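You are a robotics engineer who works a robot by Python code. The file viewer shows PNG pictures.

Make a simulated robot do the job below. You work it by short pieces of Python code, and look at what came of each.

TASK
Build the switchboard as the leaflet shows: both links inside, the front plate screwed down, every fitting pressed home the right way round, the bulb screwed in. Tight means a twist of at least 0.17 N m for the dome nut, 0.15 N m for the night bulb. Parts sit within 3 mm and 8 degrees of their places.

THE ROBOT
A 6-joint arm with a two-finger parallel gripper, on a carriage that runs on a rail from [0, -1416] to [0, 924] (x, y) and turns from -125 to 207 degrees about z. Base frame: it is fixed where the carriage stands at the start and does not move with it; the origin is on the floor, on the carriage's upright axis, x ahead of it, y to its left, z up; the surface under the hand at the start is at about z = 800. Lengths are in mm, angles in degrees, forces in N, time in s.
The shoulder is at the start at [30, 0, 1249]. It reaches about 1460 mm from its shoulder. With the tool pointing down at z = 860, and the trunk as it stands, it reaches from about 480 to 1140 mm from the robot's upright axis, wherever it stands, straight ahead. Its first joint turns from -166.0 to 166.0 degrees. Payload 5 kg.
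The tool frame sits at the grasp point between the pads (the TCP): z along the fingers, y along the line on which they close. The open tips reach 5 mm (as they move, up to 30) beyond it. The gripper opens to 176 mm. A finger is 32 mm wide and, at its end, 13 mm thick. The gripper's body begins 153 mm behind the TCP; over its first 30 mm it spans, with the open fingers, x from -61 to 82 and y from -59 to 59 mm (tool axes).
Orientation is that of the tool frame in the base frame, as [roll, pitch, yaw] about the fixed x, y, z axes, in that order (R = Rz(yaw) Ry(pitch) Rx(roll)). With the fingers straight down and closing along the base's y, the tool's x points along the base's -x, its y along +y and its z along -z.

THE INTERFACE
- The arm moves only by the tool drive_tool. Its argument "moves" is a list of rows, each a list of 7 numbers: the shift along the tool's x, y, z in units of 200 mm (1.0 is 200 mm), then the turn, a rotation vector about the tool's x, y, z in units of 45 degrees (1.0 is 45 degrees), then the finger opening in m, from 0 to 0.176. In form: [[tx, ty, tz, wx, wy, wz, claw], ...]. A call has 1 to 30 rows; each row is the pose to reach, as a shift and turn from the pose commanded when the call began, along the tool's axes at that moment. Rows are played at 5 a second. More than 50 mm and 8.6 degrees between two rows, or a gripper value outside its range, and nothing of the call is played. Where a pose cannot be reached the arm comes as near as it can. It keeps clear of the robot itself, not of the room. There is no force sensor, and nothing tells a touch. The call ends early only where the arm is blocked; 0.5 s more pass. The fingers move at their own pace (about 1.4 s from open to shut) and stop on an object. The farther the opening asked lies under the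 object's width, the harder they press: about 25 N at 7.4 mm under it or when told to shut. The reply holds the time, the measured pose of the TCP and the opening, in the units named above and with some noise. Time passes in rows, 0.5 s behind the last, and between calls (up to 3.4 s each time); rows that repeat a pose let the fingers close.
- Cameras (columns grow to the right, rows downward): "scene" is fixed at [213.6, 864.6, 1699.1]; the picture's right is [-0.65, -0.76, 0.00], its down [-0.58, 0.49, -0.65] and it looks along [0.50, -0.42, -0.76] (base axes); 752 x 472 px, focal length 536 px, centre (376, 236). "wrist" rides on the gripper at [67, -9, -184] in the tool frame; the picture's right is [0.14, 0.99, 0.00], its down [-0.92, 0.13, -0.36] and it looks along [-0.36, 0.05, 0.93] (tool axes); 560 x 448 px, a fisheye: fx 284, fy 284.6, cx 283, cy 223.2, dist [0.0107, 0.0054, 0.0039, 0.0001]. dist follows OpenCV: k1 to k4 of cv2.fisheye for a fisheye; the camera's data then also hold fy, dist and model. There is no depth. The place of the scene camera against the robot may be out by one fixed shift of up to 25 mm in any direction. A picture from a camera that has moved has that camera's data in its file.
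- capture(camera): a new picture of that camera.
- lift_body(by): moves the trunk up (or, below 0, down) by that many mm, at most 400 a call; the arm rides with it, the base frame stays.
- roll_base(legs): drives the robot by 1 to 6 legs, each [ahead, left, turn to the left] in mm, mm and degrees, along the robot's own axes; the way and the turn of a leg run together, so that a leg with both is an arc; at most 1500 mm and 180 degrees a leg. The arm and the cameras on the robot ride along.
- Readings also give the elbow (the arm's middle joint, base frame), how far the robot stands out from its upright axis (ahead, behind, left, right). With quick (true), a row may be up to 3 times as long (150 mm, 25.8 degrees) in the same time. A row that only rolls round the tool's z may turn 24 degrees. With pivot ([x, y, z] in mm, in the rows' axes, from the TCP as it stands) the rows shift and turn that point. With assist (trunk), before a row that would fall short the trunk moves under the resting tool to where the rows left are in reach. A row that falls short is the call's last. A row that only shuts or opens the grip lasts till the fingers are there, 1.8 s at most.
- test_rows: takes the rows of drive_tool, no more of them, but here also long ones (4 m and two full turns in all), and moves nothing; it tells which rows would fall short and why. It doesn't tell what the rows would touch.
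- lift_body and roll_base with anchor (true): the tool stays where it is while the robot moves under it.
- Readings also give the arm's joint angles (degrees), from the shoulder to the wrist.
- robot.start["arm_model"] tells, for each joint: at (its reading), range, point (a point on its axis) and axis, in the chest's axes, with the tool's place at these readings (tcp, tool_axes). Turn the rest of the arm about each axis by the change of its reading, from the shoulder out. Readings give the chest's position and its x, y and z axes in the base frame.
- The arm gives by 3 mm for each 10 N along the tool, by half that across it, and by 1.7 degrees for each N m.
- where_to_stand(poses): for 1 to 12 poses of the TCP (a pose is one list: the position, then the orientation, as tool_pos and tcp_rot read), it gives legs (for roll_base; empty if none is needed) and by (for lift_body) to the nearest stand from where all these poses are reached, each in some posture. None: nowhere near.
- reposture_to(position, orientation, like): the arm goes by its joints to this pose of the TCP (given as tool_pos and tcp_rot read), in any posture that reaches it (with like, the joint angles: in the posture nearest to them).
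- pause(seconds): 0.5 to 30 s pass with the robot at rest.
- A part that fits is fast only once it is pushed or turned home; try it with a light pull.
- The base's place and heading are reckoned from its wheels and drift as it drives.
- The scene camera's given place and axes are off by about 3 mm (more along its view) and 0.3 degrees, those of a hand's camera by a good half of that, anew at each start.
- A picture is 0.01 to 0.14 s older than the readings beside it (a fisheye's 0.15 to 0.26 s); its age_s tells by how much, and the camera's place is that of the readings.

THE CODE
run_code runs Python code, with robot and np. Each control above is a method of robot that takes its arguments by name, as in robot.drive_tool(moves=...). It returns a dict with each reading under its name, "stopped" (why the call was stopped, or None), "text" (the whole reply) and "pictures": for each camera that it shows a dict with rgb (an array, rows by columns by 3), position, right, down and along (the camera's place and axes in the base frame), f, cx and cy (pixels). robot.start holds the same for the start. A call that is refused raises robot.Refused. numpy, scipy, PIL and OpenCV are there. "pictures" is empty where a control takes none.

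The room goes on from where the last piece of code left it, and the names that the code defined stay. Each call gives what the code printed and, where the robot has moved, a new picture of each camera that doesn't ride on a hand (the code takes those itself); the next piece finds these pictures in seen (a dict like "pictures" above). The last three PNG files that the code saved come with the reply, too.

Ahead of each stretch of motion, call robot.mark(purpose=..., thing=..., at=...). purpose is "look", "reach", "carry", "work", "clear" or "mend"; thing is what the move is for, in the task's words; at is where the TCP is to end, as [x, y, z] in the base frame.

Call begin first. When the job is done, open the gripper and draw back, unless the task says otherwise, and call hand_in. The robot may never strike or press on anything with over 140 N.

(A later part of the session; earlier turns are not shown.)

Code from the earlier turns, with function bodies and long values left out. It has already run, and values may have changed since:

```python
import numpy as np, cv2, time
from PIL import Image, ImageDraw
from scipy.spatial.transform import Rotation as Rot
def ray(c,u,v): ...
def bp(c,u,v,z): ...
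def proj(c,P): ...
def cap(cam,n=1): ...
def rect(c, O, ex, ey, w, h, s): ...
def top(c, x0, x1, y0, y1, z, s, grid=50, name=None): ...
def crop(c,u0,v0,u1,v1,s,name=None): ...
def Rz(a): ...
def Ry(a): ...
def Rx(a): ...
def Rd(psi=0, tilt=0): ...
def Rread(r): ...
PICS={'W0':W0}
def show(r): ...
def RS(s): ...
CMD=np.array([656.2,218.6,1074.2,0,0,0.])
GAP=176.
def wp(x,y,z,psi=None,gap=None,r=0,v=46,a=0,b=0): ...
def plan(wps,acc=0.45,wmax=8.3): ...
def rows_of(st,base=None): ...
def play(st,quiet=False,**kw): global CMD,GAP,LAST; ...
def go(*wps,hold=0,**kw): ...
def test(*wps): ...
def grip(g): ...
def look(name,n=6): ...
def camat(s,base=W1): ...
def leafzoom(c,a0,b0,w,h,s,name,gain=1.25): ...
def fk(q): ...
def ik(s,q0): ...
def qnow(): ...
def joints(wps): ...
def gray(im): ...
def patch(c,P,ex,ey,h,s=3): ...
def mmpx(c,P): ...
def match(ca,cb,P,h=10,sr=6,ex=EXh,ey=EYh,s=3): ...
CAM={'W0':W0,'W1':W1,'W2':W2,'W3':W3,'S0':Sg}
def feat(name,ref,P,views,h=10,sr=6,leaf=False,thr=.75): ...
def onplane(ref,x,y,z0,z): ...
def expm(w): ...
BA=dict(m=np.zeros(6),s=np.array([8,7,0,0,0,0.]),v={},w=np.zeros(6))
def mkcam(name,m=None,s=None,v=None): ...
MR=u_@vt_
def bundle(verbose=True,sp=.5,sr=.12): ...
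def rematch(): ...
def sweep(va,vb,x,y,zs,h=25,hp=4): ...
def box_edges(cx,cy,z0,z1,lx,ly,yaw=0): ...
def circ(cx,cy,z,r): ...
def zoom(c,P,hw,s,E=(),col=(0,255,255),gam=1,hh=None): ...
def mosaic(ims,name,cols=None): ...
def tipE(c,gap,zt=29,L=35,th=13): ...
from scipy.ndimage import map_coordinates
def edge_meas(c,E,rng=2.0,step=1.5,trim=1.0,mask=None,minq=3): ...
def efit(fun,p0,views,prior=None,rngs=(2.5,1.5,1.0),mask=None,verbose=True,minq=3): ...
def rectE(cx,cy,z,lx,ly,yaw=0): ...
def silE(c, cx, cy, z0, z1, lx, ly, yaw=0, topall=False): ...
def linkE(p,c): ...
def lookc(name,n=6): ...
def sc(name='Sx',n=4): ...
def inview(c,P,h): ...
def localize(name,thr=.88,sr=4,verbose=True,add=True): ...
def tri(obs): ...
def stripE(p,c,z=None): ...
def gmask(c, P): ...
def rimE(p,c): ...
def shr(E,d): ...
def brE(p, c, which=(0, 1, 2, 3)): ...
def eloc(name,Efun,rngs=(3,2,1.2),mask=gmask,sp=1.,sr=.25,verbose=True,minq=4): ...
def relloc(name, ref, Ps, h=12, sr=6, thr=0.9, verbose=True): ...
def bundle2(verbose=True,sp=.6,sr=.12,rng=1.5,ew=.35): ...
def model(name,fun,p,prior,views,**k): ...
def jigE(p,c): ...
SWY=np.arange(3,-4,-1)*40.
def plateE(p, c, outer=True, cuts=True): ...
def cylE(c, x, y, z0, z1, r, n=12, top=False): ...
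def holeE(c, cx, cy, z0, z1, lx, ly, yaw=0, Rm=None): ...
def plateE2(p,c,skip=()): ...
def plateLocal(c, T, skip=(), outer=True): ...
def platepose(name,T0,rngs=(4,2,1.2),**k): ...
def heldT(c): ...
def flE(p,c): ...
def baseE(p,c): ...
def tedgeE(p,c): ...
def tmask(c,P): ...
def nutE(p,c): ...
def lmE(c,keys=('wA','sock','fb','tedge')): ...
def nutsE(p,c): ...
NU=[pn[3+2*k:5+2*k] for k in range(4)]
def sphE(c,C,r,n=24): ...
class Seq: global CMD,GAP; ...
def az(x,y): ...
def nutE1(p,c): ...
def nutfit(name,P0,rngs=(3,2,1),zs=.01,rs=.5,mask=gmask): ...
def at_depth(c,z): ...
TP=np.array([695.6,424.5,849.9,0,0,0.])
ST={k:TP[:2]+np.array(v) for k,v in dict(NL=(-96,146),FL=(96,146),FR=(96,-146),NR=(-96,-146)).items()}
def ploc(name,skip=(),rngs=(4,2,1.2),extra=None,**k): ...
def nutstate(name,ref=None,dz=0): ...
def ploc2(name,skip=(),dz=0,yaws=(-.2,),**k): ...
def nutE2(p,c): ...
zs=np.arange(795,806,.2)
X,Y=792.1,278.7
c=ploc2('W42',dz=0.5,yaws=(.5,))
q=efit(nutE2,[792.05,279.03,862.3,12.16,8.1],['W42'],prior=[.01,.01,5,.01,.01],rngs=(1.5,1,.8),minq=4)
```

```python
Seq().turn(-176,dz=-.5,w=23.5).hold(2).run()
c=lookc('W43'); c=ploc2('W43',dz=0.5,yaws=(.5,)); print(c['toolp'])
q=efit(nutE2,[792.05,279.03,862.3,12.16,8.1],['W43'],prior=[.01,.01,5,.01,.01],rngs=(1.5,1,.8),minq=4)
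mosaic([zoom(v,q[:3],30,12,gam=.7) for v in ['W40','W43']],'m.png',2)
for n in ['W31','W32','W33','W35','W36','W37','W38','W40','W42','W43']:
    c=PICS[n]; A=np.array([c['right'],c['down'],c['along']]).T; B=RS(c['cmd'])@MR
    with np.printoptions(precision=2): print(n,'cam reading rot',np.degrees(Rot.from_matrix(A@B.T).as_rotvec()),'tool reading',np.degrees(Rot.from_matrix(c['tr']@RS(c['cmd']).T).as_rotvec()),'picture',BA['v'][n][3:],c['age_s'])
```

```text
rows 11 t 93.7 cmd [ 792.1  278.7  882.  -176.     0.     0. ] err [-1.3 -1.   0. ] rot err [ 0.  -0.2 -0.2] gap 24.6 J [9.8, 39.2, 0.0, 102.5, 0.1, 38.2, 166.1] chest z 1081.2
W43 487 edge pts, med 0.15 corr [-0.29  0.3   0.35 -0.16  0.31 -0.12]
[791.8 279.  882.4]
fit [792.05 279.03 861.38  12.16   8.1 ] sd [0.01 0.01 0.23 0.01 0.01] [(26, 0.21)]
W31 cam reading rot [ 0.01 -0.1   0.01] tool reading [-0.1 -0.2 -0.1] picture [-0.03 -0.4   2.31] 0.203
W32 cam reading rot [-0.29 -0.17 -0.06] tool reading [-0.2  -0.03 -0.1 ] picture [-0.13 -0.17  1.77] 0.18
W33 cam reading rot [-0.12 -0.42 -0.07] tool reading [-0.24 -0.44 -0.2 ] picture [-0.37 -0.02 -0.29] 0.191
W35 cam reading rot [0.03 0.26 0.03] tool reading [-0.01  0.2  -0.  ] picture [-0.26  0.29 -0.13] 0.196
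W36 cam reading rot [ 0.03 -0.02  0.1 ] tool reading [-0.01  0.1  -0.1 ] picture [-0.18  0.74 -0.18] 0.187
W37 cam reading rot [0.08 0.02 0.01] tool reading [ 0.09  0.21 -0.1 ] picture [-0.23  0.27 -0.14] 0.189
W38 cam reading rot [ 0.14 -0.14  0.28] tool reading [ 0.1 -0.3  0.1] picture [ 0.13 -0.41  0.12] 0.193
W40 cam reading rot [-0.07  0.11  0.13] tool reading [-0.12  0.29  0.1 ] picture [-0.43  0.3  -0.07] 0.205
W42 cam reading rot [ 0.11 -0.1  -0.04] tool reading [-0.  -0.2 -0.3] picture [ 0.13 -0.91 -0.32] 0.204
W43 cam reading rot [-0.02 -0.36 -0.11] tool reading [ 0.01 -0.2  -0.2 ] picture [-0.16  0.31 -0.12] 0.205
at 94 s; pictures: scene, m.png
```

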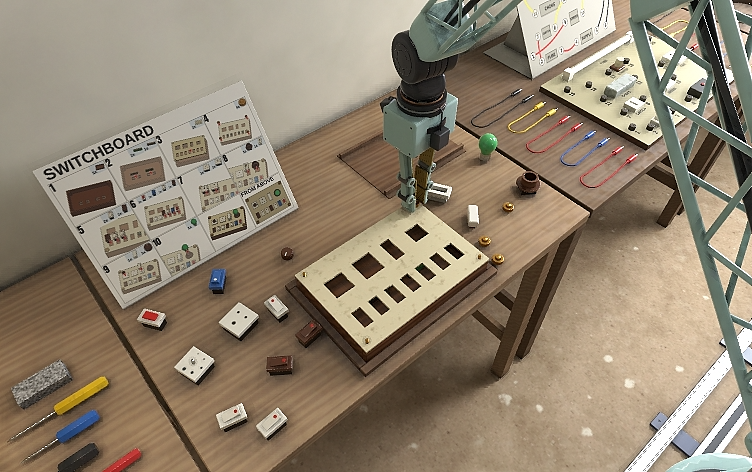

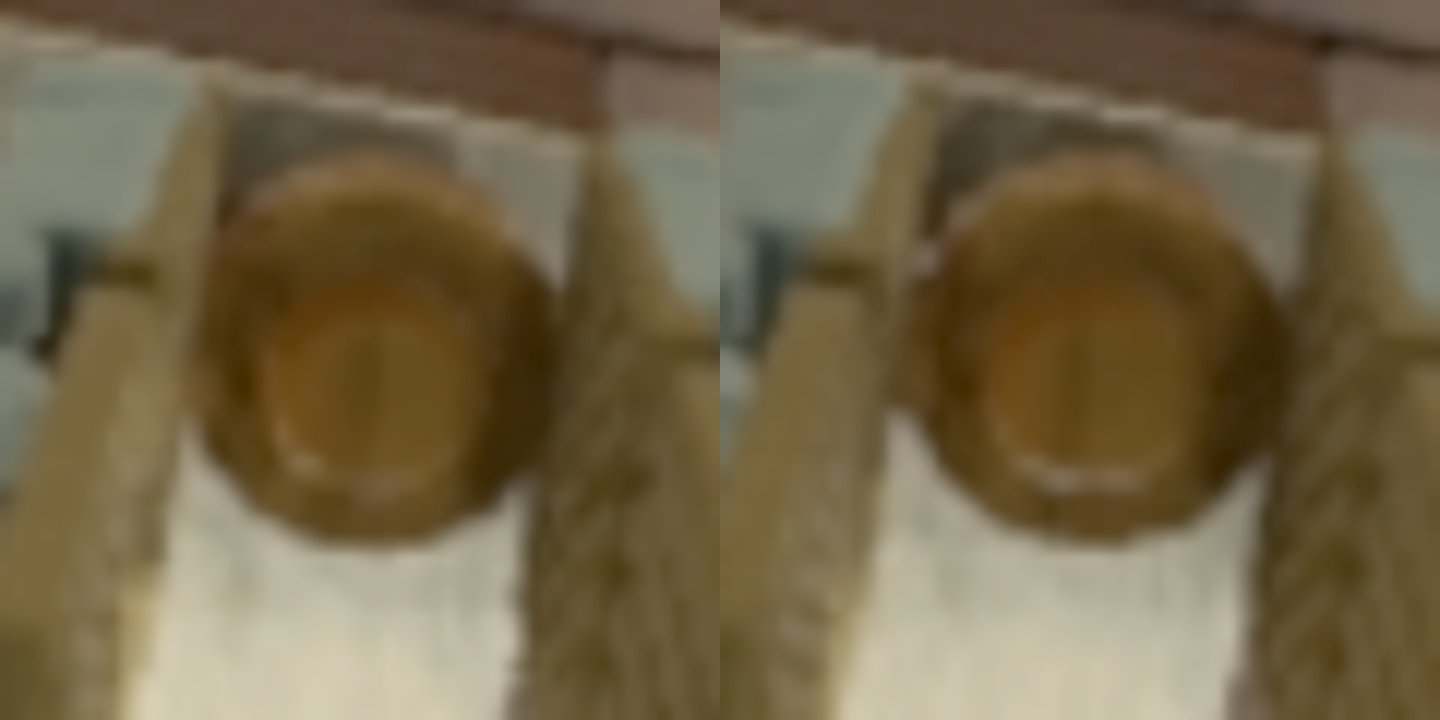

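```python
PLP=[[TP[0]+x,TP[1]+y,849.9] for x,y in [(-30,y) for y in SWY]+[(-70,y) for y in SWY]+[(12,86),(57,86),(12,130),(57,130),(10,13),(60,13),(10,59),(60,59),(9,-16),(61,-16),(9,-40),(61,-40),(96,146),(80,-60),(85,-90),(110,-100),(110,-40),(110,40),(0,-160),(40,-160)]]
OTH=[[808,187,831],[830,200,831],[790,175,831],[890,270,815],[890,30,815],[812,4,858],[683,15,835],[642,208,813],[590,222,813],[886,556,817],[820,250,812],[1060,270,815],[820,600,812]]
for ref,names in [('W35',['W36','W37','W40','W43','W33']),('W34',['W39','W41']),('W38',['W42'])]:
    for n in names:
        c=relloc(n,ref,PLP+OTH,h=9,sr=7,thr=.9)
        uv,qq=match(CAM[ref],c,[792.05,279.03,863.7],h=7,sr=3)
        uv2,q2=match(CAM[ref],c,np.array([792.05,279.03,863.7])-c['toolR'][:,0]*9,h=6,sr=3)
        with np.printoptions(precision=2): print('   ',n,'nut shift',bp(c,*uv,863.7)[:2]-[792.05,279.03],round(qq,2),'far edge',bp(c,*uv2,863.7)[:2]-[792.05,279.03]+c['toolR'][:2,0]*9,round(q2,2))
for a,b in [('W34','W35'),('W39','W40'),('W41','W43'),('W29','W33')]:
    v=BA['v'][b].copy(); relloc(b,a,PLP+OTH,h=9,sr=7,thr=.88); BA['v'][b]=v; CAM[b]=mkcam(b)
```

```text
W36 26 patches med 0.18 give vs W35 [ 0.24 -0.24 -1.78 -0.21  0.26 -0.03] moved [ 0.24 -0.24  1.72]
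    W36 nut shift [-0.48 -0.26] 0.97 far edge [-0.55 -0.43] 1.0
W37 24 patches med 0.21 give vs W35 [-0.02  0.04  1.51 -0.02 -0.06  0.04] moved [0.48 0.04 2.01]
    W37 nut shift [ 0.4  -0.03] 0.75 far edge [ 0.15 -0.41] 0.98
W40 24 patches med 0.12 give vs W35 [-0.05 -0.45  0.61 -0.2   0.    0.11] moved [ 0.65 -0.25  0.61]
    W40 nut shift [ 0.55 -0.32] 0.93 far edge [ 0.48 -0.47] 0.99
W43 24 patches med 0.12 give vs W35 [-0.21 -0.52  0.48  0.07  0.06  0.03] moved [ 0.49 -0.32 -0.02]
    W43 nut shift [ 1.12 -0.29] 0.88 far edge [ 0.71 -0.37] 0.99
W33 24 patches med 0.17 give vs W35 [ 0.76 -0.02  4.19 -0.2  -0.45 -0.06] moved [1.32 0.22 4.19]
    W33 nut shift [-0.04 -0.21] 0.95 far edge [ 0.07 -0.13] 0.99
W39 13 patches med 0.06 give vs W34 [ 0.06 -0.22  0.22 -0.11  0.05  0.02] moved [ 0.76 -0.02  0.22]
    W39 nut shift [ 0.68 -0.08] 0.97 far edge [ 0.62 -0.26] 0.99
W41 13 patches med 0.06 give vs W34 [-0.07 -0.29  0.11 -0.04  0.02 -0.03] moved [ 0.63 -0.09 -0.39]
    W41 nut shift [ 0.95 -0.22] 0.92 far edge [ 0.9  -0.28] 0.99
W42 34 patches med 0.07 give vs W38 [ 0.47 -0.31 -0.07 -0.03 -0.54 -0.45] moved [ 0.67 -0.11 -0.57]
    W42 nut shift [-0.39 -0.11] 0.61 far edge [-0.6  -0.12] 0.93
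W35 11 patches med 0.39 give vs W34 [-0.13  0.46  0.39 -0.21  0.1  -0.3 ] moved [-0.13  0.46 -0.11]
W40 11 patches med 0.34 give vs W39 [-0.14  0.05  0.6  -0.25  0.13 -0.21] moved [-0.14  0.05  0.1 ]
W43 11 patches med 0.47 give vs W41 [-0.01  0.13  1.01 -0.11  0.36 -0.22] moved [-0.01  0.13  0.51]
W33 9 patches med 0.15 give vs W29 [ 0.1   0.93  1.59 -0.71 -0.55  0.09] moved [-0.5   0.93 -0.91]
at 94 s; pictures: none, as the robot has not moved
```

```python
import matplotlib
matplotlib.use('Agg'); import matplotlib.pyplot as plt
def outline(name,P,r=12.1,amax=62):
    c=CAM[name]; R=c['toolR']; a=np.radians(np.arange(-amax,amax+.1,2.)); out=[]
    from scipy.ndimage import spline_filter
    g=spline_filter(c['rgb'][...,2].astype(float)+.5*c['rgb'][...,1])
    rs=np.arange(r-2,r+2.01,.05)
    for t in a:
        d=-R[:,0]*np.cos(t)+R[:,1]*np.sin(t); uv=proj(c,np.array(P)+rs[:,None]*d)
        pr=map_coordinates(g,[uv[:,1],uv[:,0]],order=3,prefilter=False); lo,hi=pr[:12].mean(),pr[-12:].mean(); m=(lo+hi)/2
        k=np.argmax(pr>m); out.append(rs[k-1]+.05*(m-pr[k-1])/(pr[k]-pr[k-1]+1e-9))
    out=np.array(out); A=np.c_[np.ones(len(a)),np.cos(a),np.sin(a)]; return np.degrees(a),out-A@np.linalg.lstsq(A,out,rcond=None)[0]
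try:
    fig,ax=plt.subplots(5,1,figsize=(13,13))
    for x,g in zip(ax,[['W28','W29','W32','W33'],['W34','W35','W36'],['W37'],['W39','W40'],['W41','W43']]):
        for n in g:
            c=CAM[n]; P=nutfit(n,[792.2,278.8,{'W28':879,'W29':868}.get(n,863.5)],mask=None,rngs=(2,1))[:3] if n!='W28' else [790.64,278.26,879.02]
            x.plot(*outline(n,P,amax=50),label=n)
        x.legend(); x.grid(); x.set_ylim(-.5,.5)
    plt.tight_layout(); plt.savefig('p.png')
except Exception as e: print(e)
```

```text
Traceback (most recent call last):
  File "code59", line 2, in <module>
    import matplotlib
ModuleNotFoundError: No module named 'matplotlib'
at 94 s; pictures: none, as the robot has not moved
```

```python
from scipy.ndimage import spline_filter
def outline(name,P,r=12.1,amax=62):
    c=CAM[name]; R=c['toolR']; a=np.radians(np.arange(-amax,amax+.1,2.)); out=[]
    g=spline_filter(c['rgb'][...,2].astype(float)+.5*c['rgb'][...,1])
    rs=np.arange(r-2,r+2.01,.05)
    for t in a:
        d=-R[:,0]*np.cos(t)+R[:,1]*np.sin(t); uv=proj(c,np.array(P)+rs[:,None]*d)
        pr=map_coordinates(g,[uv[:,1],uv[:,0]],order=3,prefilter=False); lo,hi=pr[:12].mean(),pr[-12:].mean(); m=(lo+hi)/2
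        k=np.argmax(pr>m); out.append(rs[k-1]+.05*(m-pr[k-1])/(pr[k]-pr[k-1]+1e-9))
    out=np.array(out); A=np.c_[np.ones(len(a)),np.cos(a),np.sin(a)]; return np.degrees(a),out-A@np.linalg.lstsq(A,out,rcond=None)[0]
def plots(groups,name,yl=.5,W=1200,H=230):
    I=Image.new('RGB',(W,H*len(groups)),'white'); d=ImageDraw.Draw(I); cols=['red','blue','green','black','orange']
    for i,g in enumerate(groups):
        d.line([(0,H*i+H/2),(W,H*i+H/2)],fill='gray'); d.line([(0,H*i),(W,H*i)],fill='black')
        for k,(lab,x,y) in enumerate(g):
            d.line([((a-x[0])/(x[-1]-x[0])*W,H*i+H/2-np.clip(b/yl,-1,1)*H/2) for a,b in zip(x,y)],fill=cols[k%5],width=2); d.text((5+60*k,H*i+4),lab,fill=cols[k%5])
    I.save(name)
G=[]
for g in [['W28','W29','W32','W33'],['W34','W35','W36'],['W37'],['W39','W40'],['W41','W43']]:
    G.append([])
    for n in g:
        P=efit(nutE1,[792.2,278.8,{'W28':879,'W29':868}.get(n,863.5),12] if n!='W28' else [790.64,278.26,879.02,12],[n],prior=[5,5,.01,.5],rngs=(2,1),verbose=False)[:3]
        G[-1].append((n,*outline(n,P,amax=50)))
plots(G,'p.png')
```

```text
at 94 s; pictures: p.png
```

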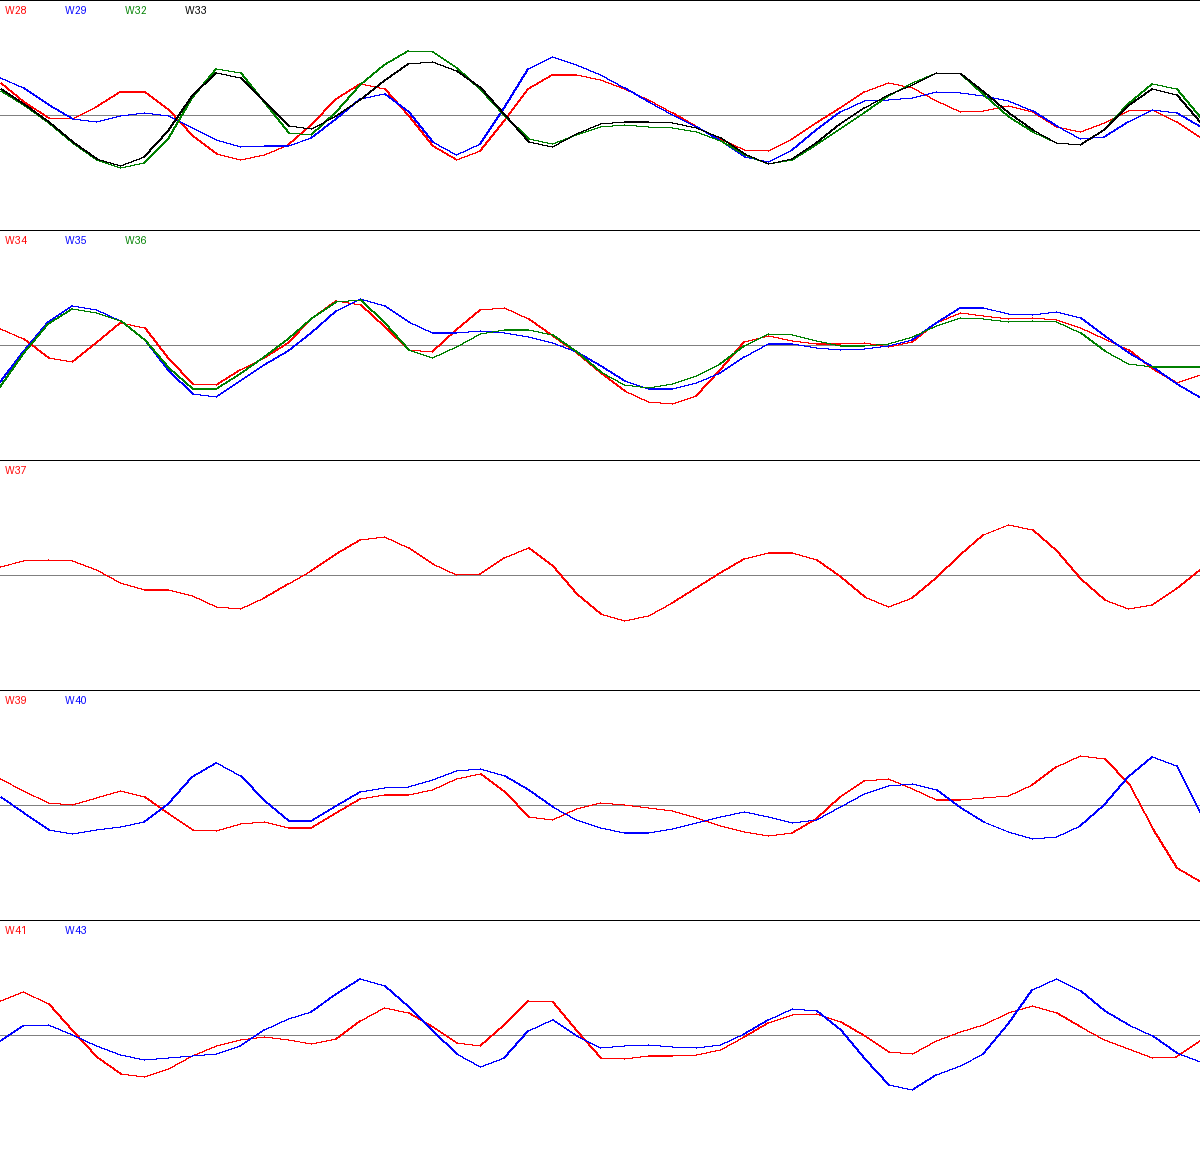

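```python
Seq().grip(34).hold().run()
c=lookc('W44',10); c=ploc2('W44',dz=0.3,yaws=(0,))
Seq().turn(176,w=23.5).hold(2).run()
c=lookc('W45',10); c=ploc2('W45',dz=0.3,yaws=(0,))
for n in ['W37','W38']: ploc2(n,dz=.3,yaws=(0,))
q0=efit(nutE2,[792,278.7,864,12,8.3],['W37','W38'],prior=[3,3,5,.5,1],rngs=(1.5,1,.8),minq=4)
q=efit(nutE2,[792,278.7,862.5,12,8.3],['W44','W45'],prior=[3,3,5,.5,1],rngs=(1.5,1,.8),minq=4)
for n,ref in [('W44','W37'),('W45','W38')]:
    c=relloc(n,ref,PLP+OTH,h=9,sr=7,thr=.9)
    for off,h in [(0,14),(9,6)]:
        P=np.array([792.05,279.03,863.7])-c['toolR'][:,0]*off; uv,qq=match(CAM[ref],c,P,h=h,sr=3)
        with np.printoptions(precision=2): print('   nut shift',bp(c,*uv,863.7)-P,round(qq,2))
mosaic([zoom(v,q[:3],24,15,gam=.7) for v in ['W37','W38','W44','W45']],'m.png',2)
```

```text
rows 2 t 94.4 cmd [ 792.1  278.7  882.  -176.     0.     0. ] err [-1.  -1.1  0.1] rot err [ 0.  -0.3 -0.2] gap 34.0 J [9.8, 39.1, 0.0, 102.6, 0.1, 38.0, 166.2] chest z 1081.2
W44 471 edge pts, med 0.15 corr [-0.48  0.18  0.06 -0.24 -0.08 -0.28]
rows 11 t 97.1 cmd [792.1 278.7 882.    0.    0.    0. ] err [-0.8 -1.9 -0.1] rot err [ 0.3 -0.1  0.3] gap 34.0 J [9.9, 39.2, 0.0, 102.3, 0.3, 38.4, -10.5] chest z 1081.2
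W45 819 edge pts, med 0.13 corr [-0.02 -0.64 -0.17  0.21 -0.26  0.23]
W37 481 edge pts, med 0.14 corr [-0.23  0.64  1.26 -0.23  0.27 -0.14]
W38 827 edge pts, med 0.13 corr [-0.25  0.31 -0.17  0.13 -0.41  0.12]
fit [792.05 279.03 863.71  12.16   8.1 ] sd [0.05 0.06 0.16 0.04 0.4 ] [(29, 0.2), (28, 0.14)]
fit [792.28 278.66 862.    12.15   8.59] sd [0.05 0.05 0.18 0.04 0.41] [(30, 0.18), (27, 0.1)]
W44 24 patches med 0.20 give vs W37 [-0.36 -0.35 -1.06 -0.06 -0.38 -0.15] moved [-0.16 -0.15 -2.06]
   nut shift [0.52 0.04 0.  ] 0.98
   nut shift [0.58 0.16 0.01] 1.0
W45 34 patches med 0.08 give vs W38 [ 0.15 -0.94 -0.02  0.09  0.15  0.08] moved [ 0.35 -0.74 -1.02]
   nut shift [-0.45 -0.09  0.  ] 0.95
   nut shift [-0.69  0.06 -0.04] 0.95
at 97 s; pictures: scene, m.png
```

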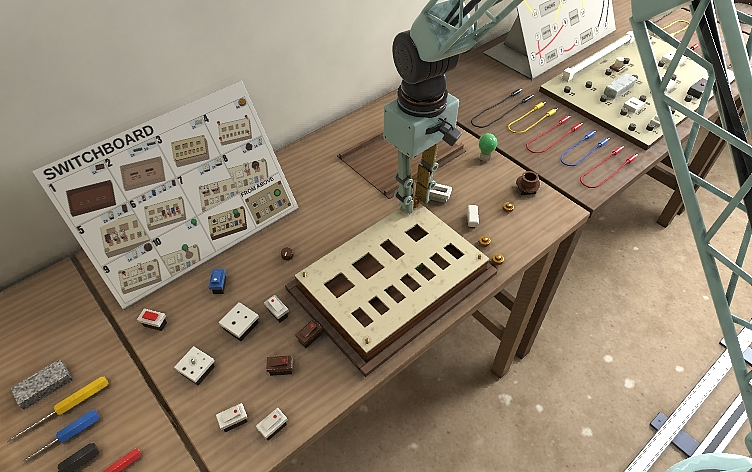

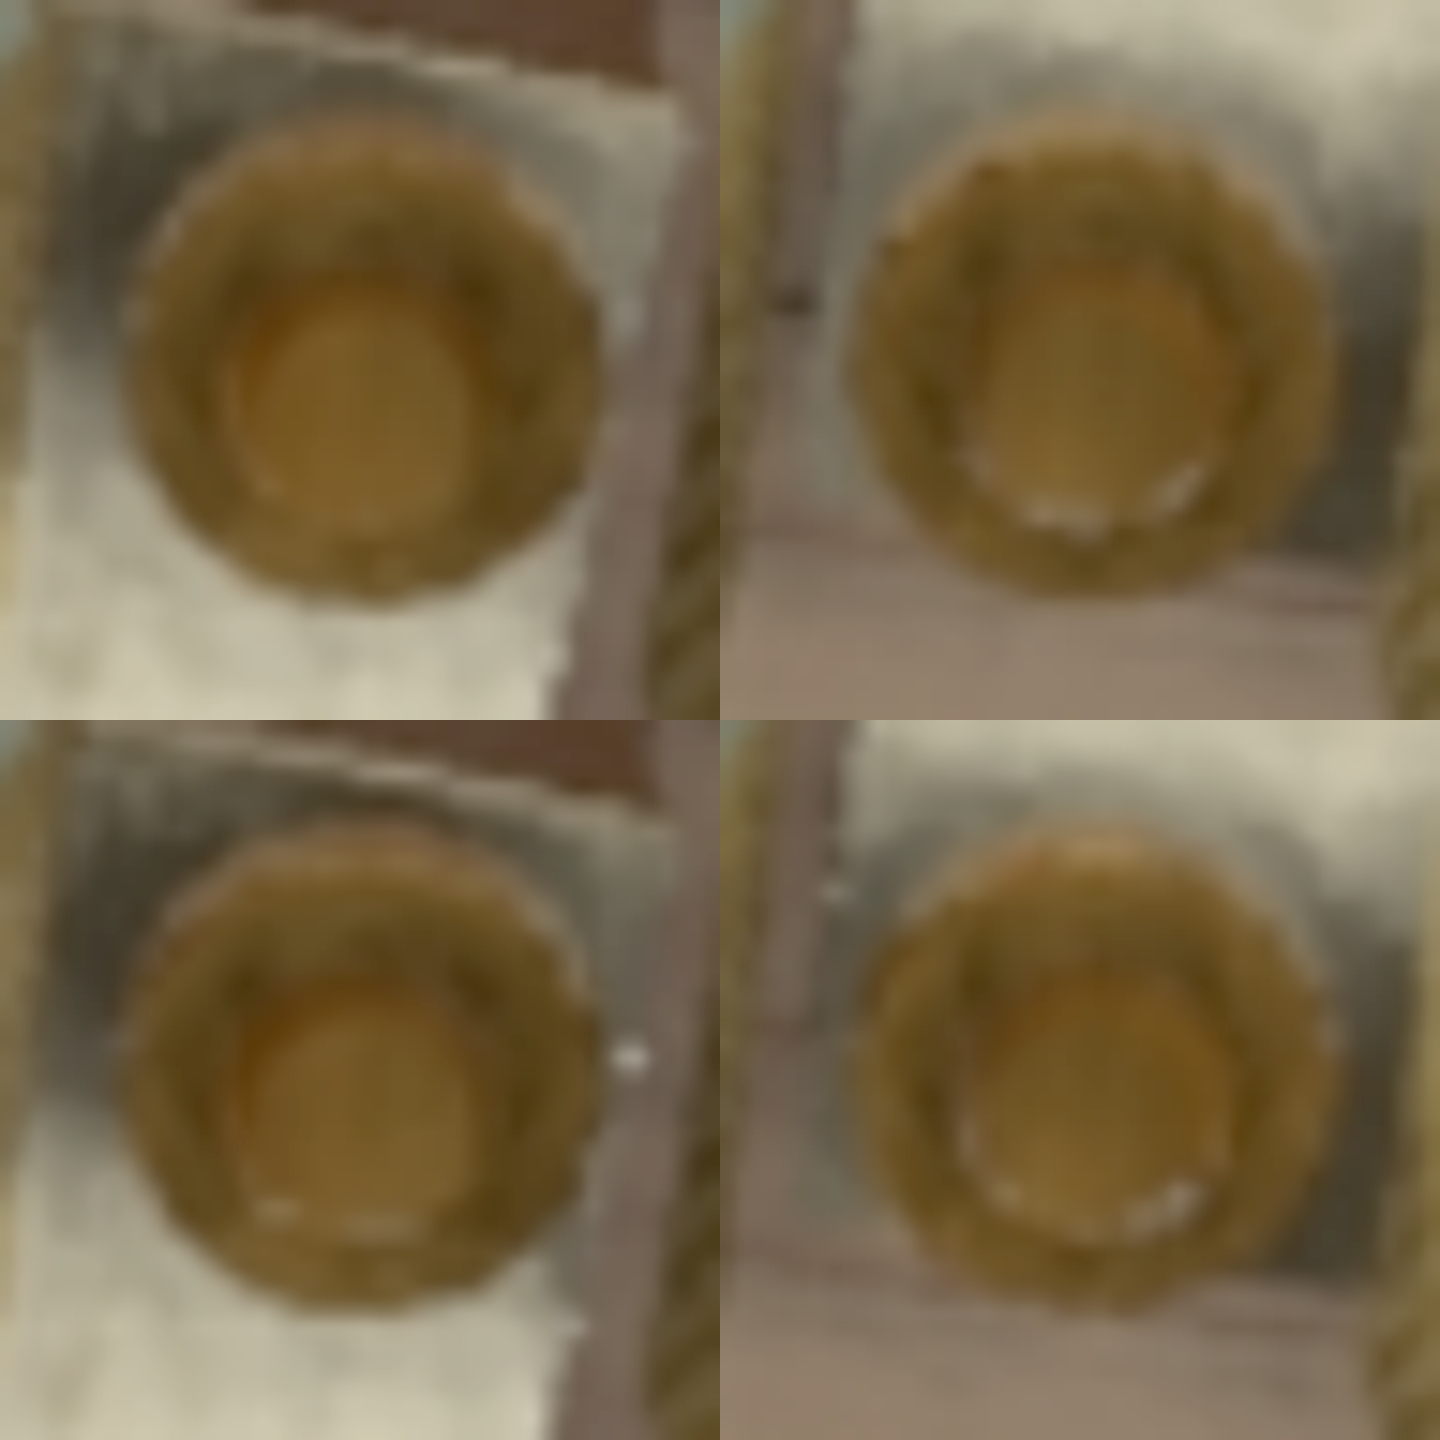

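```python
Seq().turn(157,w=23.5).grip(15).run()
c=lookc('W46'); c=ploc2('W46',dz=.3); print(c['toolp'])
Seq().turn(-157,w=23.5).hold(2).run()
c=lookc('W47'); c=ploc2('W47',dz=0.5,yaws=(.5,)); print(c['toolp'])
c=relloc('W47','W42',PLP+OTH,h=9,sr=7,thr=.9)
q=efit(nutE2,[792.15,278.85,862,12.16,8.3],['W47'],prior=[.01,.01,5,.01,.01],rngs=(1.5,1,.8),minq=4)
q=efit(nutE2,[792.15,278.85,862,12.16,8.3],['W42'],prior=[.01,.01,5,.01,.01],rngs=(1.5,1,.8),minq=4)
mosaic([zoom(v,q[:3],30,12,gam=.7) for v in ['W46','W47']],'m.png',2)
```

```text
rows 9 t 100.1 cmd [792.1 278.7 882.  157.    0.    0. ] err [-0.7 -2.1 -0.5] rot err [-0.2  0.1  0. ] gap 24.1 J [9.8, 39.3, 0.0, 102.2, -0.1, 38.6, -166.9] chest z 1081.2
W46 170 edge pts, med 0.12 corr [ 0.14  0.25 -0.59 -0.14  0.24 -0.03]
[792.2 279.  881.4]
rows 10 t 103.0 cmd [792.1 278.7 882.    0.    0.    0. ] err [-0.8 -2.2 -0.9] rot err [0.1 0.  0.2] gap 24.1 J [9.9, 39.3, 0.0, 102.4, 0.3, 38.3, -10.4] chest z 1081.2
W47 805 edge pts, med 0.13 corr [ 0.06 -0.04 -1.06  0.21 -0.3   0.14]
[792.2 278.7 880.9]
W47 33 patches med 0.12 give vs W42 [-0.29 -0.01 -0.77  0.09  0.64  0.43] moved [-0.29 -0.01 -1.27]
fit [792.15 278.85 861.03  12.16   8.3 ] sd [0.01 0.01 0.22 0.01 0.01] [(25, 0.16)]
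fit [792.15 278.85 862.02  12.16   8.3 ] sd [0.01 0.01 0.2  0.01 0.01] [(27, 0.24)]
at 103 s; pictures: scene, m.png
```

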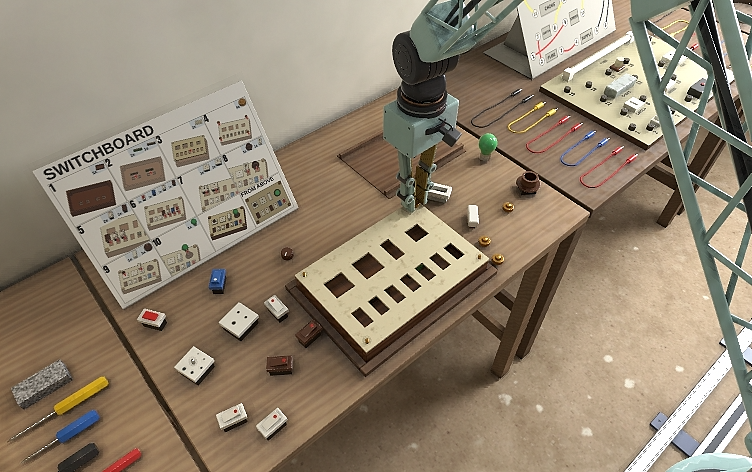

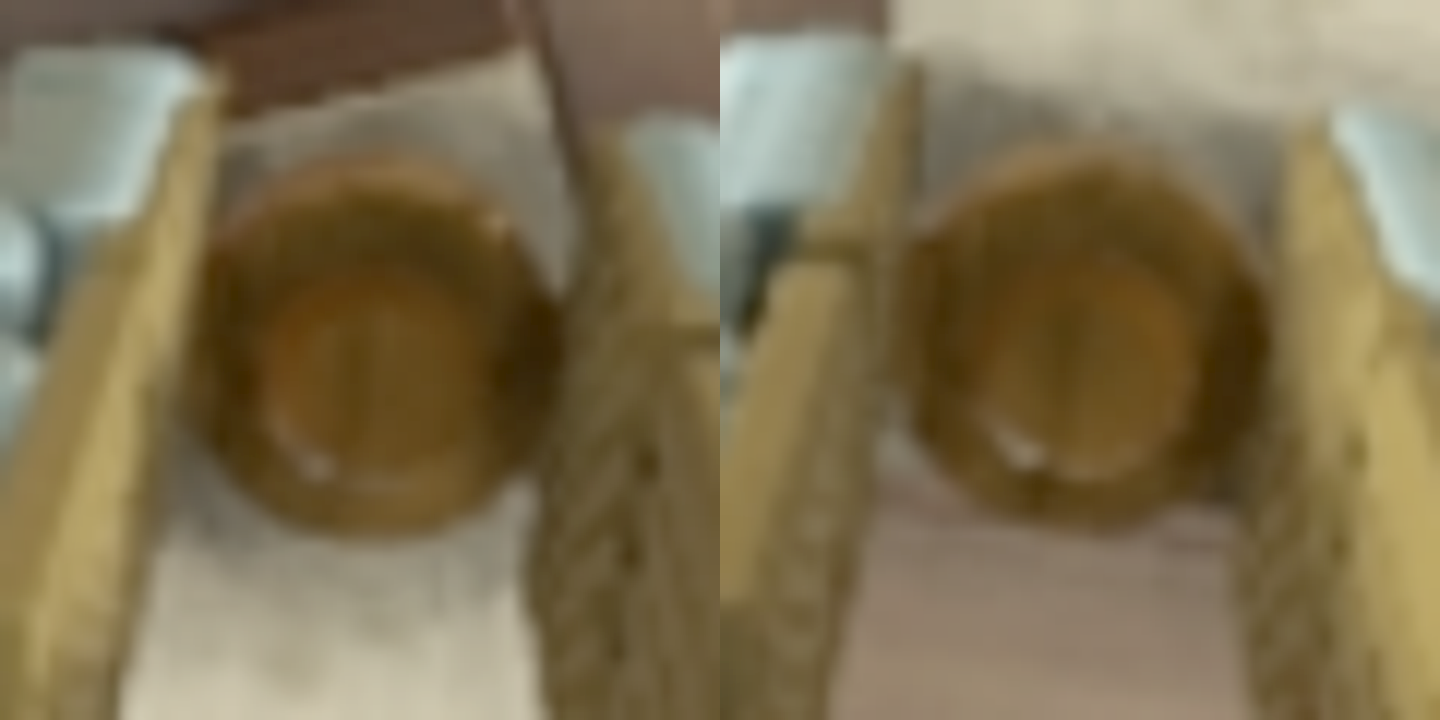

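```python
Seq().turn(-176,w=23.5).hold(2).run()
c=lookc('W48'); c=ploc2('W48',dz=-1,yaws=(.5,)); print(c['toolp'])
q=efit(nutE2,[792.15,278.85,861,12.16,8.3],['W48'],prior=[.01,.01,5,.01,.01],rngs=(1.5,1,.8),minq=4)
q=efit(nutE2,[792.15,278.85,861,12.16,8.3],['W43'],prior=[.01,.01,5,.01,.01],rngs=(1.5,1,.8),minq=4)
c=relloc('W48','W43',PLP+OTH,h=9,sr=7,thr=.9)
mosaic([zoom(v,q[:3],30,12,gam=.7) for v in ['W43','W48']],'m.png',2)
```

```text
rows 11 t 106.1 cmd [ 792.1  278.7  882.  -176.     0.     0. ] err [-0.7 -0.9  0.2] rot err [ 0.1  0.2 -0. ] gap 24.8 J [9.8, 39.2, 0.0, 102.2, -0.1, 38.8, 166.1] chest z 1081.2
W48 487 edge pts, med 0.13 corr [-0.14  0.36  1.44 -0.32  0.26  0.08]
[792.  279.1 883.4]
fit [792.15 278.85 861.17  12.16   8.3 ] sd [0.01 0.01 0.21 0.01 0.01] [(27, 0.25)]
fit [792.15 278.85 861.73  12.16   8.3 ] sd [0.01 0.01 0.23 0.01 0.01] [(25, 0.25)]
W48 25 patches med 0.07 give vs W43 [ 0.12  0.12  1.28 -0.19 -0.08  0.2 ] moved [0.12 0.12 1.28]
at 106 s; pictures: scene, m.png
```

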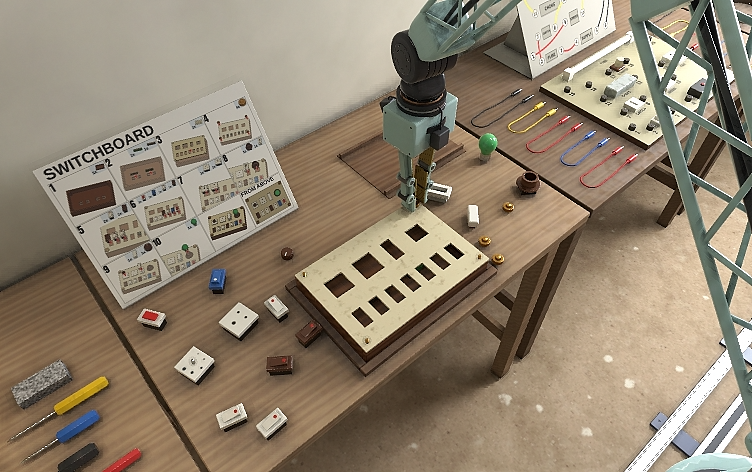

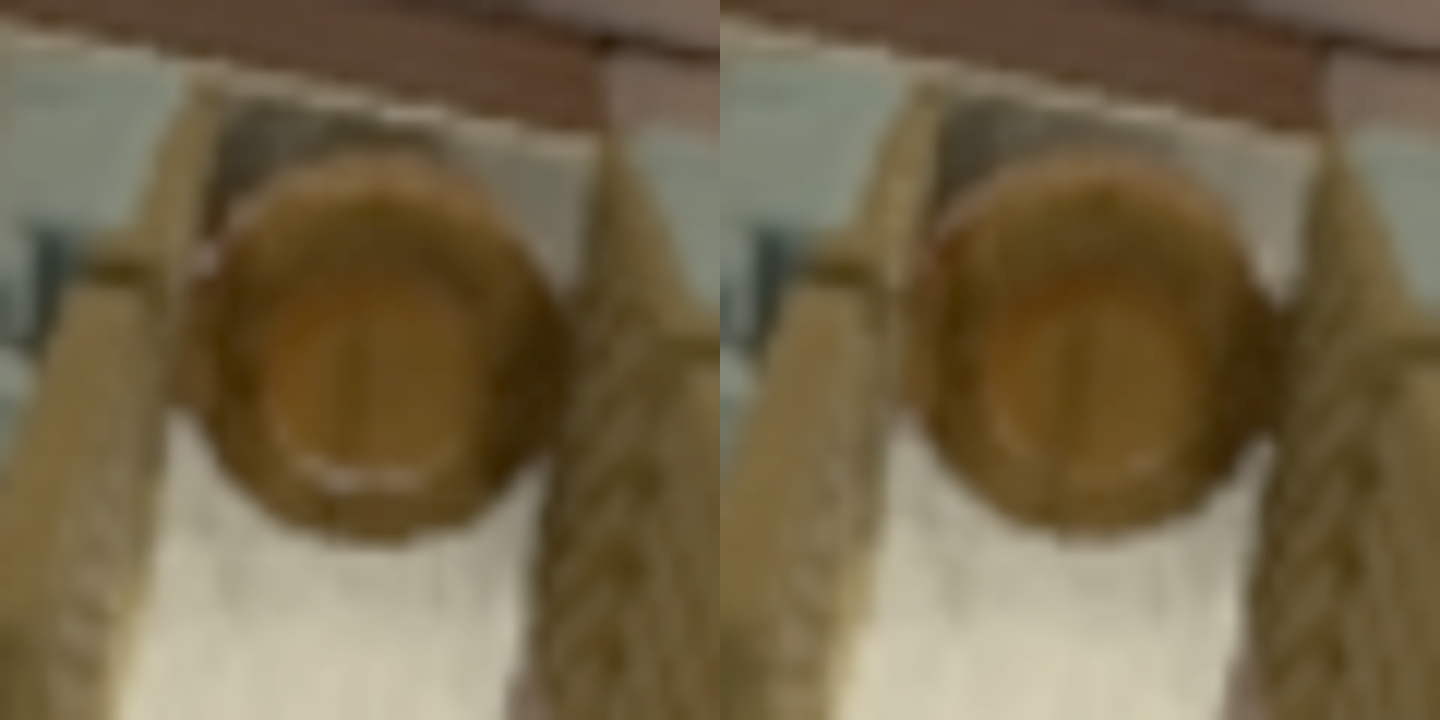

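```python
st=[(CMD+np.array([0,0,0,-d,0,0]),GAP) for d in (.7,1.4,2.)]; play(st)
c=lookc('W49'); c=relloc('W49','W48',PLP+OTH,h=9,sr=7,thr=.9); print(BA['v']['W49'])
```

```text
rows 3 t 106.9 cmd [ 792.1  278.7  882.  -178.     0.     0. ] err [-0.6 -0.9  0.2] rot err [-0.1  0.2  0.5] gap 24.8 J [9.8, 39.2, 0.0, 102.2, -0.2, 38.8, 167.7] chest z 1081.2
W49 22 patches med 0.12 give vs W48 [-0.03 -0.14 -0.31  0.05  0.    1.3 ] moved [-0.03 -0.14 -0.31]
[ 0.1 -0.1  1.6 -0.3  0.3  1.4]
at 107 s; pictures: scene
```

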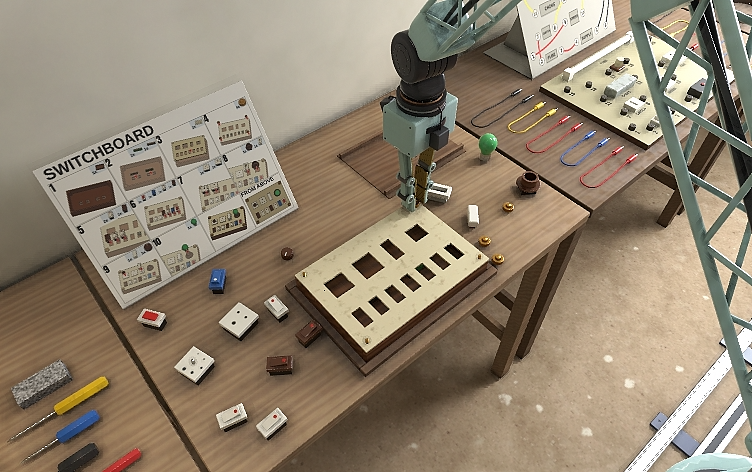

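```python
r=robot.pause(seconds=0.5); LAST=r; show(r)
c=lookc('W50'); c=relloc('W50','W48',PLP+OTH,h=9,sr=7,thr=.9)
robot.mark(purpose='clear',thing='dome nut',at=[X,Y,915])
Seq().grip(35).hold().run()
c=lookc('W51'); c=relloc('W51','W48',PLP+OTH,h=9,sr=7,thr=.9)
q=efit(nutE2,[792.15,278.85,861,12.16,8.3],['W51'],prior=[.01,.01,5,.01,.01],rngs=(1.5,1,.8),minq=4)
```

```text
t 107.4 pos [791.5, 277.8, 882.2] rot [179.9, 0.2, 2.2] gap 24.8 J [9.8, 39.2, 0.0, 102.2, -0.2, 38.8, 168.0] stopped None
W50 23 patches med 0.10 give vs W48 [ 0.03  0.04 -0.13 -0.04  0.02  0.17] moved [ 0.03  0.04 -0.13]
rows 2 t 108.1 cmd [ 792.1  278.7  882.  -178.     0.     0. ] err [-1.9 -2.3  0.2] rot err [-0.1  0.2 -0.3] gap 34.8 J [9.8, 39.3, 0.0, 102.2, -0.2, 38.7, 168.4] chest z 1081.2
W51 21 patches med 0.11 give vs W48 [-0.06  0.02 -1.49  0.01  0.02 -0.31] moved [-0.06  0.02 -1.49]
fit [792.15 278.85 861.17  12.16   8.3 ] sd [0.01 0.01 0.22 0.01 0.01] [(27, 0.23)]
at 108 s; pictures: scene
```

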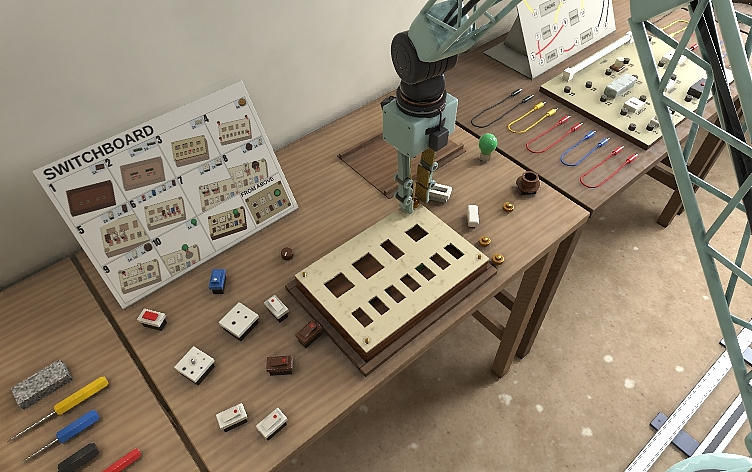

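```python
def studE(p,c): return cylE(c,p[0],p[1],TP[2]+1,858.3,3,n=6)[6:]
for k in ST:
    vs={'FL':['W23','W24','W45','W44','W48'],'NL':['W23','W24','W44','W48'],'NR':['W23','W24','W28'],'FR':['W23','W24']}[k]
    print(k,ST[k],end=' '); efit(studE,ST[k],vs,rngs=(1.5,1),minq=6)
def pick_nut(P,psi,wmax=19):
    robot.mark(purpose='reach',thing='dome nut',at=[P[0],P[1],834])
    Seq().go(wp(CMD[0],CMD[1],912,CMD[3],r=14),wp(P[0],P[1],912,psi,r=22),wp(P[0],P[1],850,psi,r=5,v=30),wp(P[0],P[1],834,psi,v=10),wmax=wmax).grip(15).run(quick=True)
def hover_nut(k,psi,name,wmax=19):
    S=ST[k]; robot.mark(purpose='carry',thing='dome nut',at=[S[0],S[1],887])
    Seq().go(wp(CMD[0],CMD[1],912,CMD[3],r=20),wp(S[0],S[1],912,psi,r=10),wp(S[0],S[1],898,psi,v=8),wmax=wmax).hold().run(quick=True)
    c=lookc(name); c=ploc2(name,dz=0,yaws=(0,))
    P=c['toolp']+c['toolR']@[0,0,22.2]; q=efit(nutE2,[*P,12.1,8.3],[name],prior=[5,5,.01,.2,.3],rngs=(2.5,1.5,1),minq=4)
    print('held',c['toolR'].T@(q[:3]-c['toolp']),'to go',S-q[:2])
    mosaic([zoom(name,q[:3],30,13,nutE2(q,c)+cylE(c,*S,850,858.3,3),gam=.7),zoom(name,[TP[0],TP[1],850],195,2,plateLocal(c,TP))],'m.png')
    return c,q
pick_nut([642.2,207.8],0)
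c=lookc('W52'); crop(c,0,0,560,448,2.2,'w.png')
```

```text
NL [599.6 570.5] fit [600.01 571.17] sd [0.08 0.11] [(9, 0.06), (9, 0.07), (3, 0.08), (3, 0.44)]
FL [791.6 570.5] fit [792.29 571.45] sd [0.09 0.1 ] [(10, 0.17), (10, 0.17), (6, 0.27), (9, 0.19), (9, 0.27)]
FR [791.6 278.5] fit [792.36 278.8 ] sd [0.12 0.12] [(7, 0.12), (7, 0.05)]
NR [599.6 278.5] fit [600.   278.47] sd [0.07 0.11] [(10, 0.1), (10, 0.09), (8, 0.53)]
rows 16 t 111.7 cmd [642.2 207.8 834.    0.    0.    0. ] err [-1.  -1.5  1.7] rot err [-0.  -0.1 -0.1] gap 24.2 J [18.4, 35.8, 0.0, 120.8, 0.0, 23.4, -18.4] chest z 1081.3
at 112 s; pictures: scene, w.png
```

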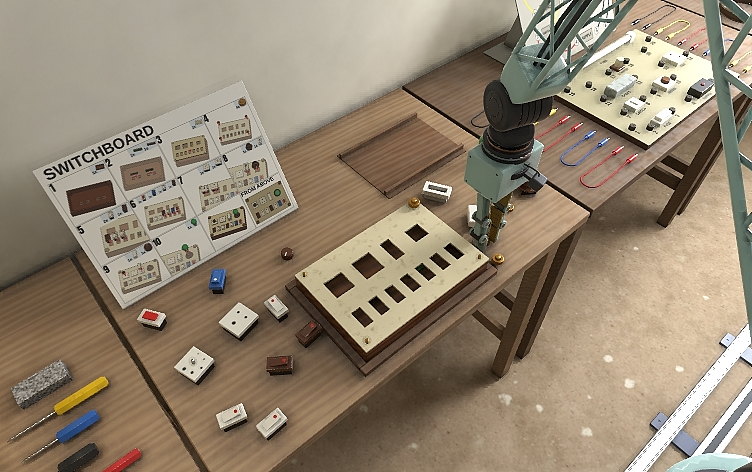

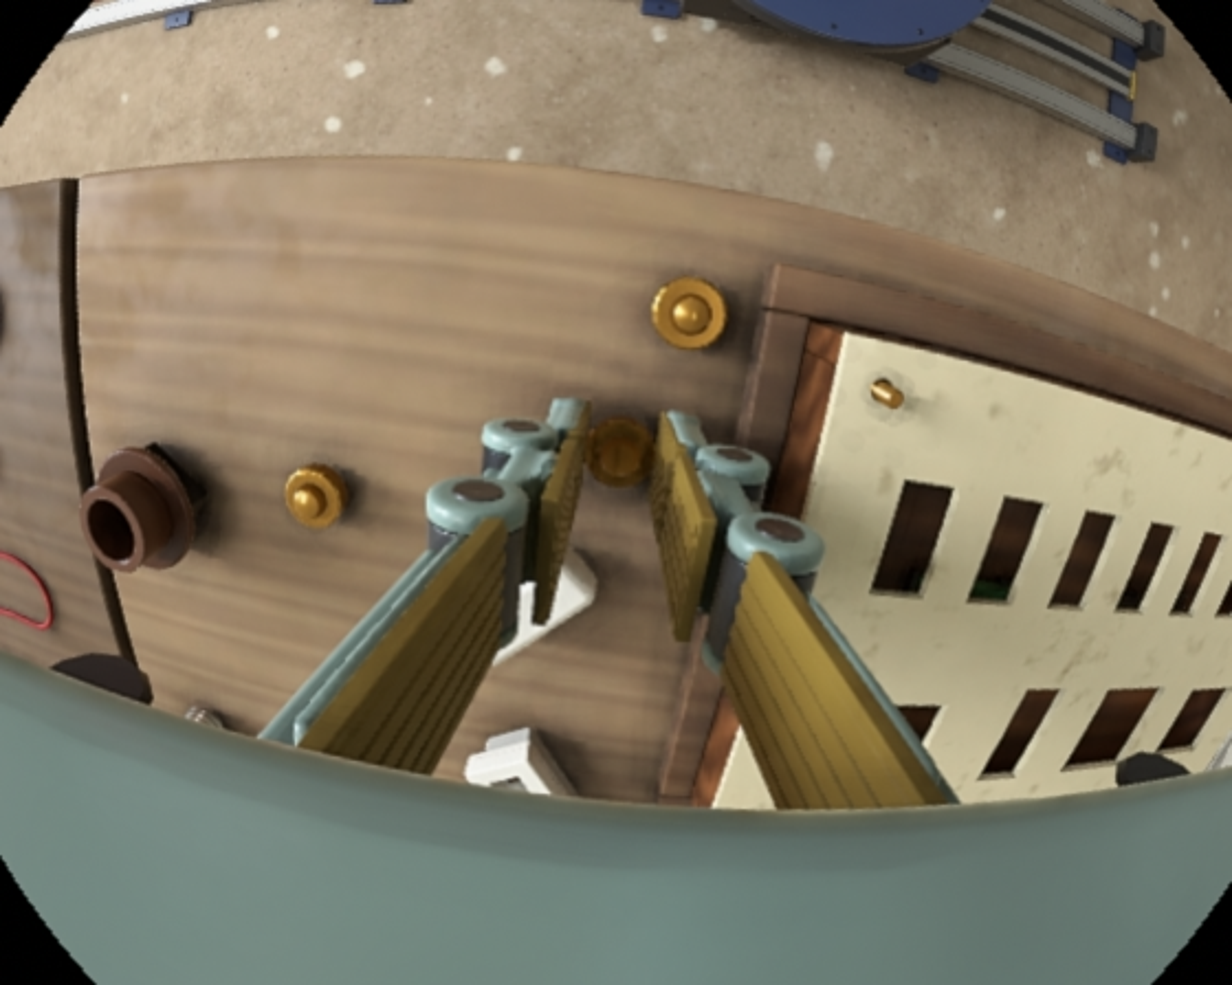

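```python
ST.update(NL=np.array([600.,571.]),FL=np.array([792.2,571.1]),NR=np.array([600.,278.6]),FR=np.array([792.2,278.8]))
c=ploc2('W52',dz=0,yaws=(0,)); print(c['toolp'])
for k in (0,2): NU[k]=efit(nutE2,[*NU[k],812.5,12,8.3],['W52','W45' if k==2 else 'W44'],prior=[3,3,2,.5,1],rngs=(2,1,.8),minq=4)[:2]
efit(studE,ST['NR'],['W52'],rngs=(1.5,1),minq=6)
c,q=hover_nut('NL',181,'W53')
```

```text
W52 455 edge pts, med 0.19 corr [-0.3   0.12 -0.37  0.23 -0.21 -0.08]
[641.9 207.9 833.6]
fit [590.69 223.69 812.93  11.7    8.07] sd [0.07 0.06 0.18 0.05 0.27] [(27, 0.14), (28, 0.17)]
fit [674.89  91.22 812.44  11.71   9.35] sd [0.08 0.15 0.21 0.06 0.26] [(24, 0.3), (35, 0.18)]
fit [599.88 279.12] sd [0.08 0.1 ] [(10, 0.1)]
rows 15 t 115.0 cmd [600. 571. 898. 181.   0.   0.] err [ 0.2 -0.5 -0.8] rot err [ 0.1  0.1 -0.4] gap 24.2 J [-15.6, 28.0, 0.0, 125.8, 0.5, 26.2, -165.6] chest z 1081.2
W53 805 edge pts, med 0.11 corr [ 0.16  0.75 -1.08 -0.04  0.17 -0.32]
fit [599.82 571.56 874.72  12.11   8.35] sd [0.06 0.08 0.01 0.05 0.28] [(30, 0.17)]
held [-0.3  0.2 22.2] to go [ 0.2 -0.6]
at 115 s; pictures: scene, m.png
```

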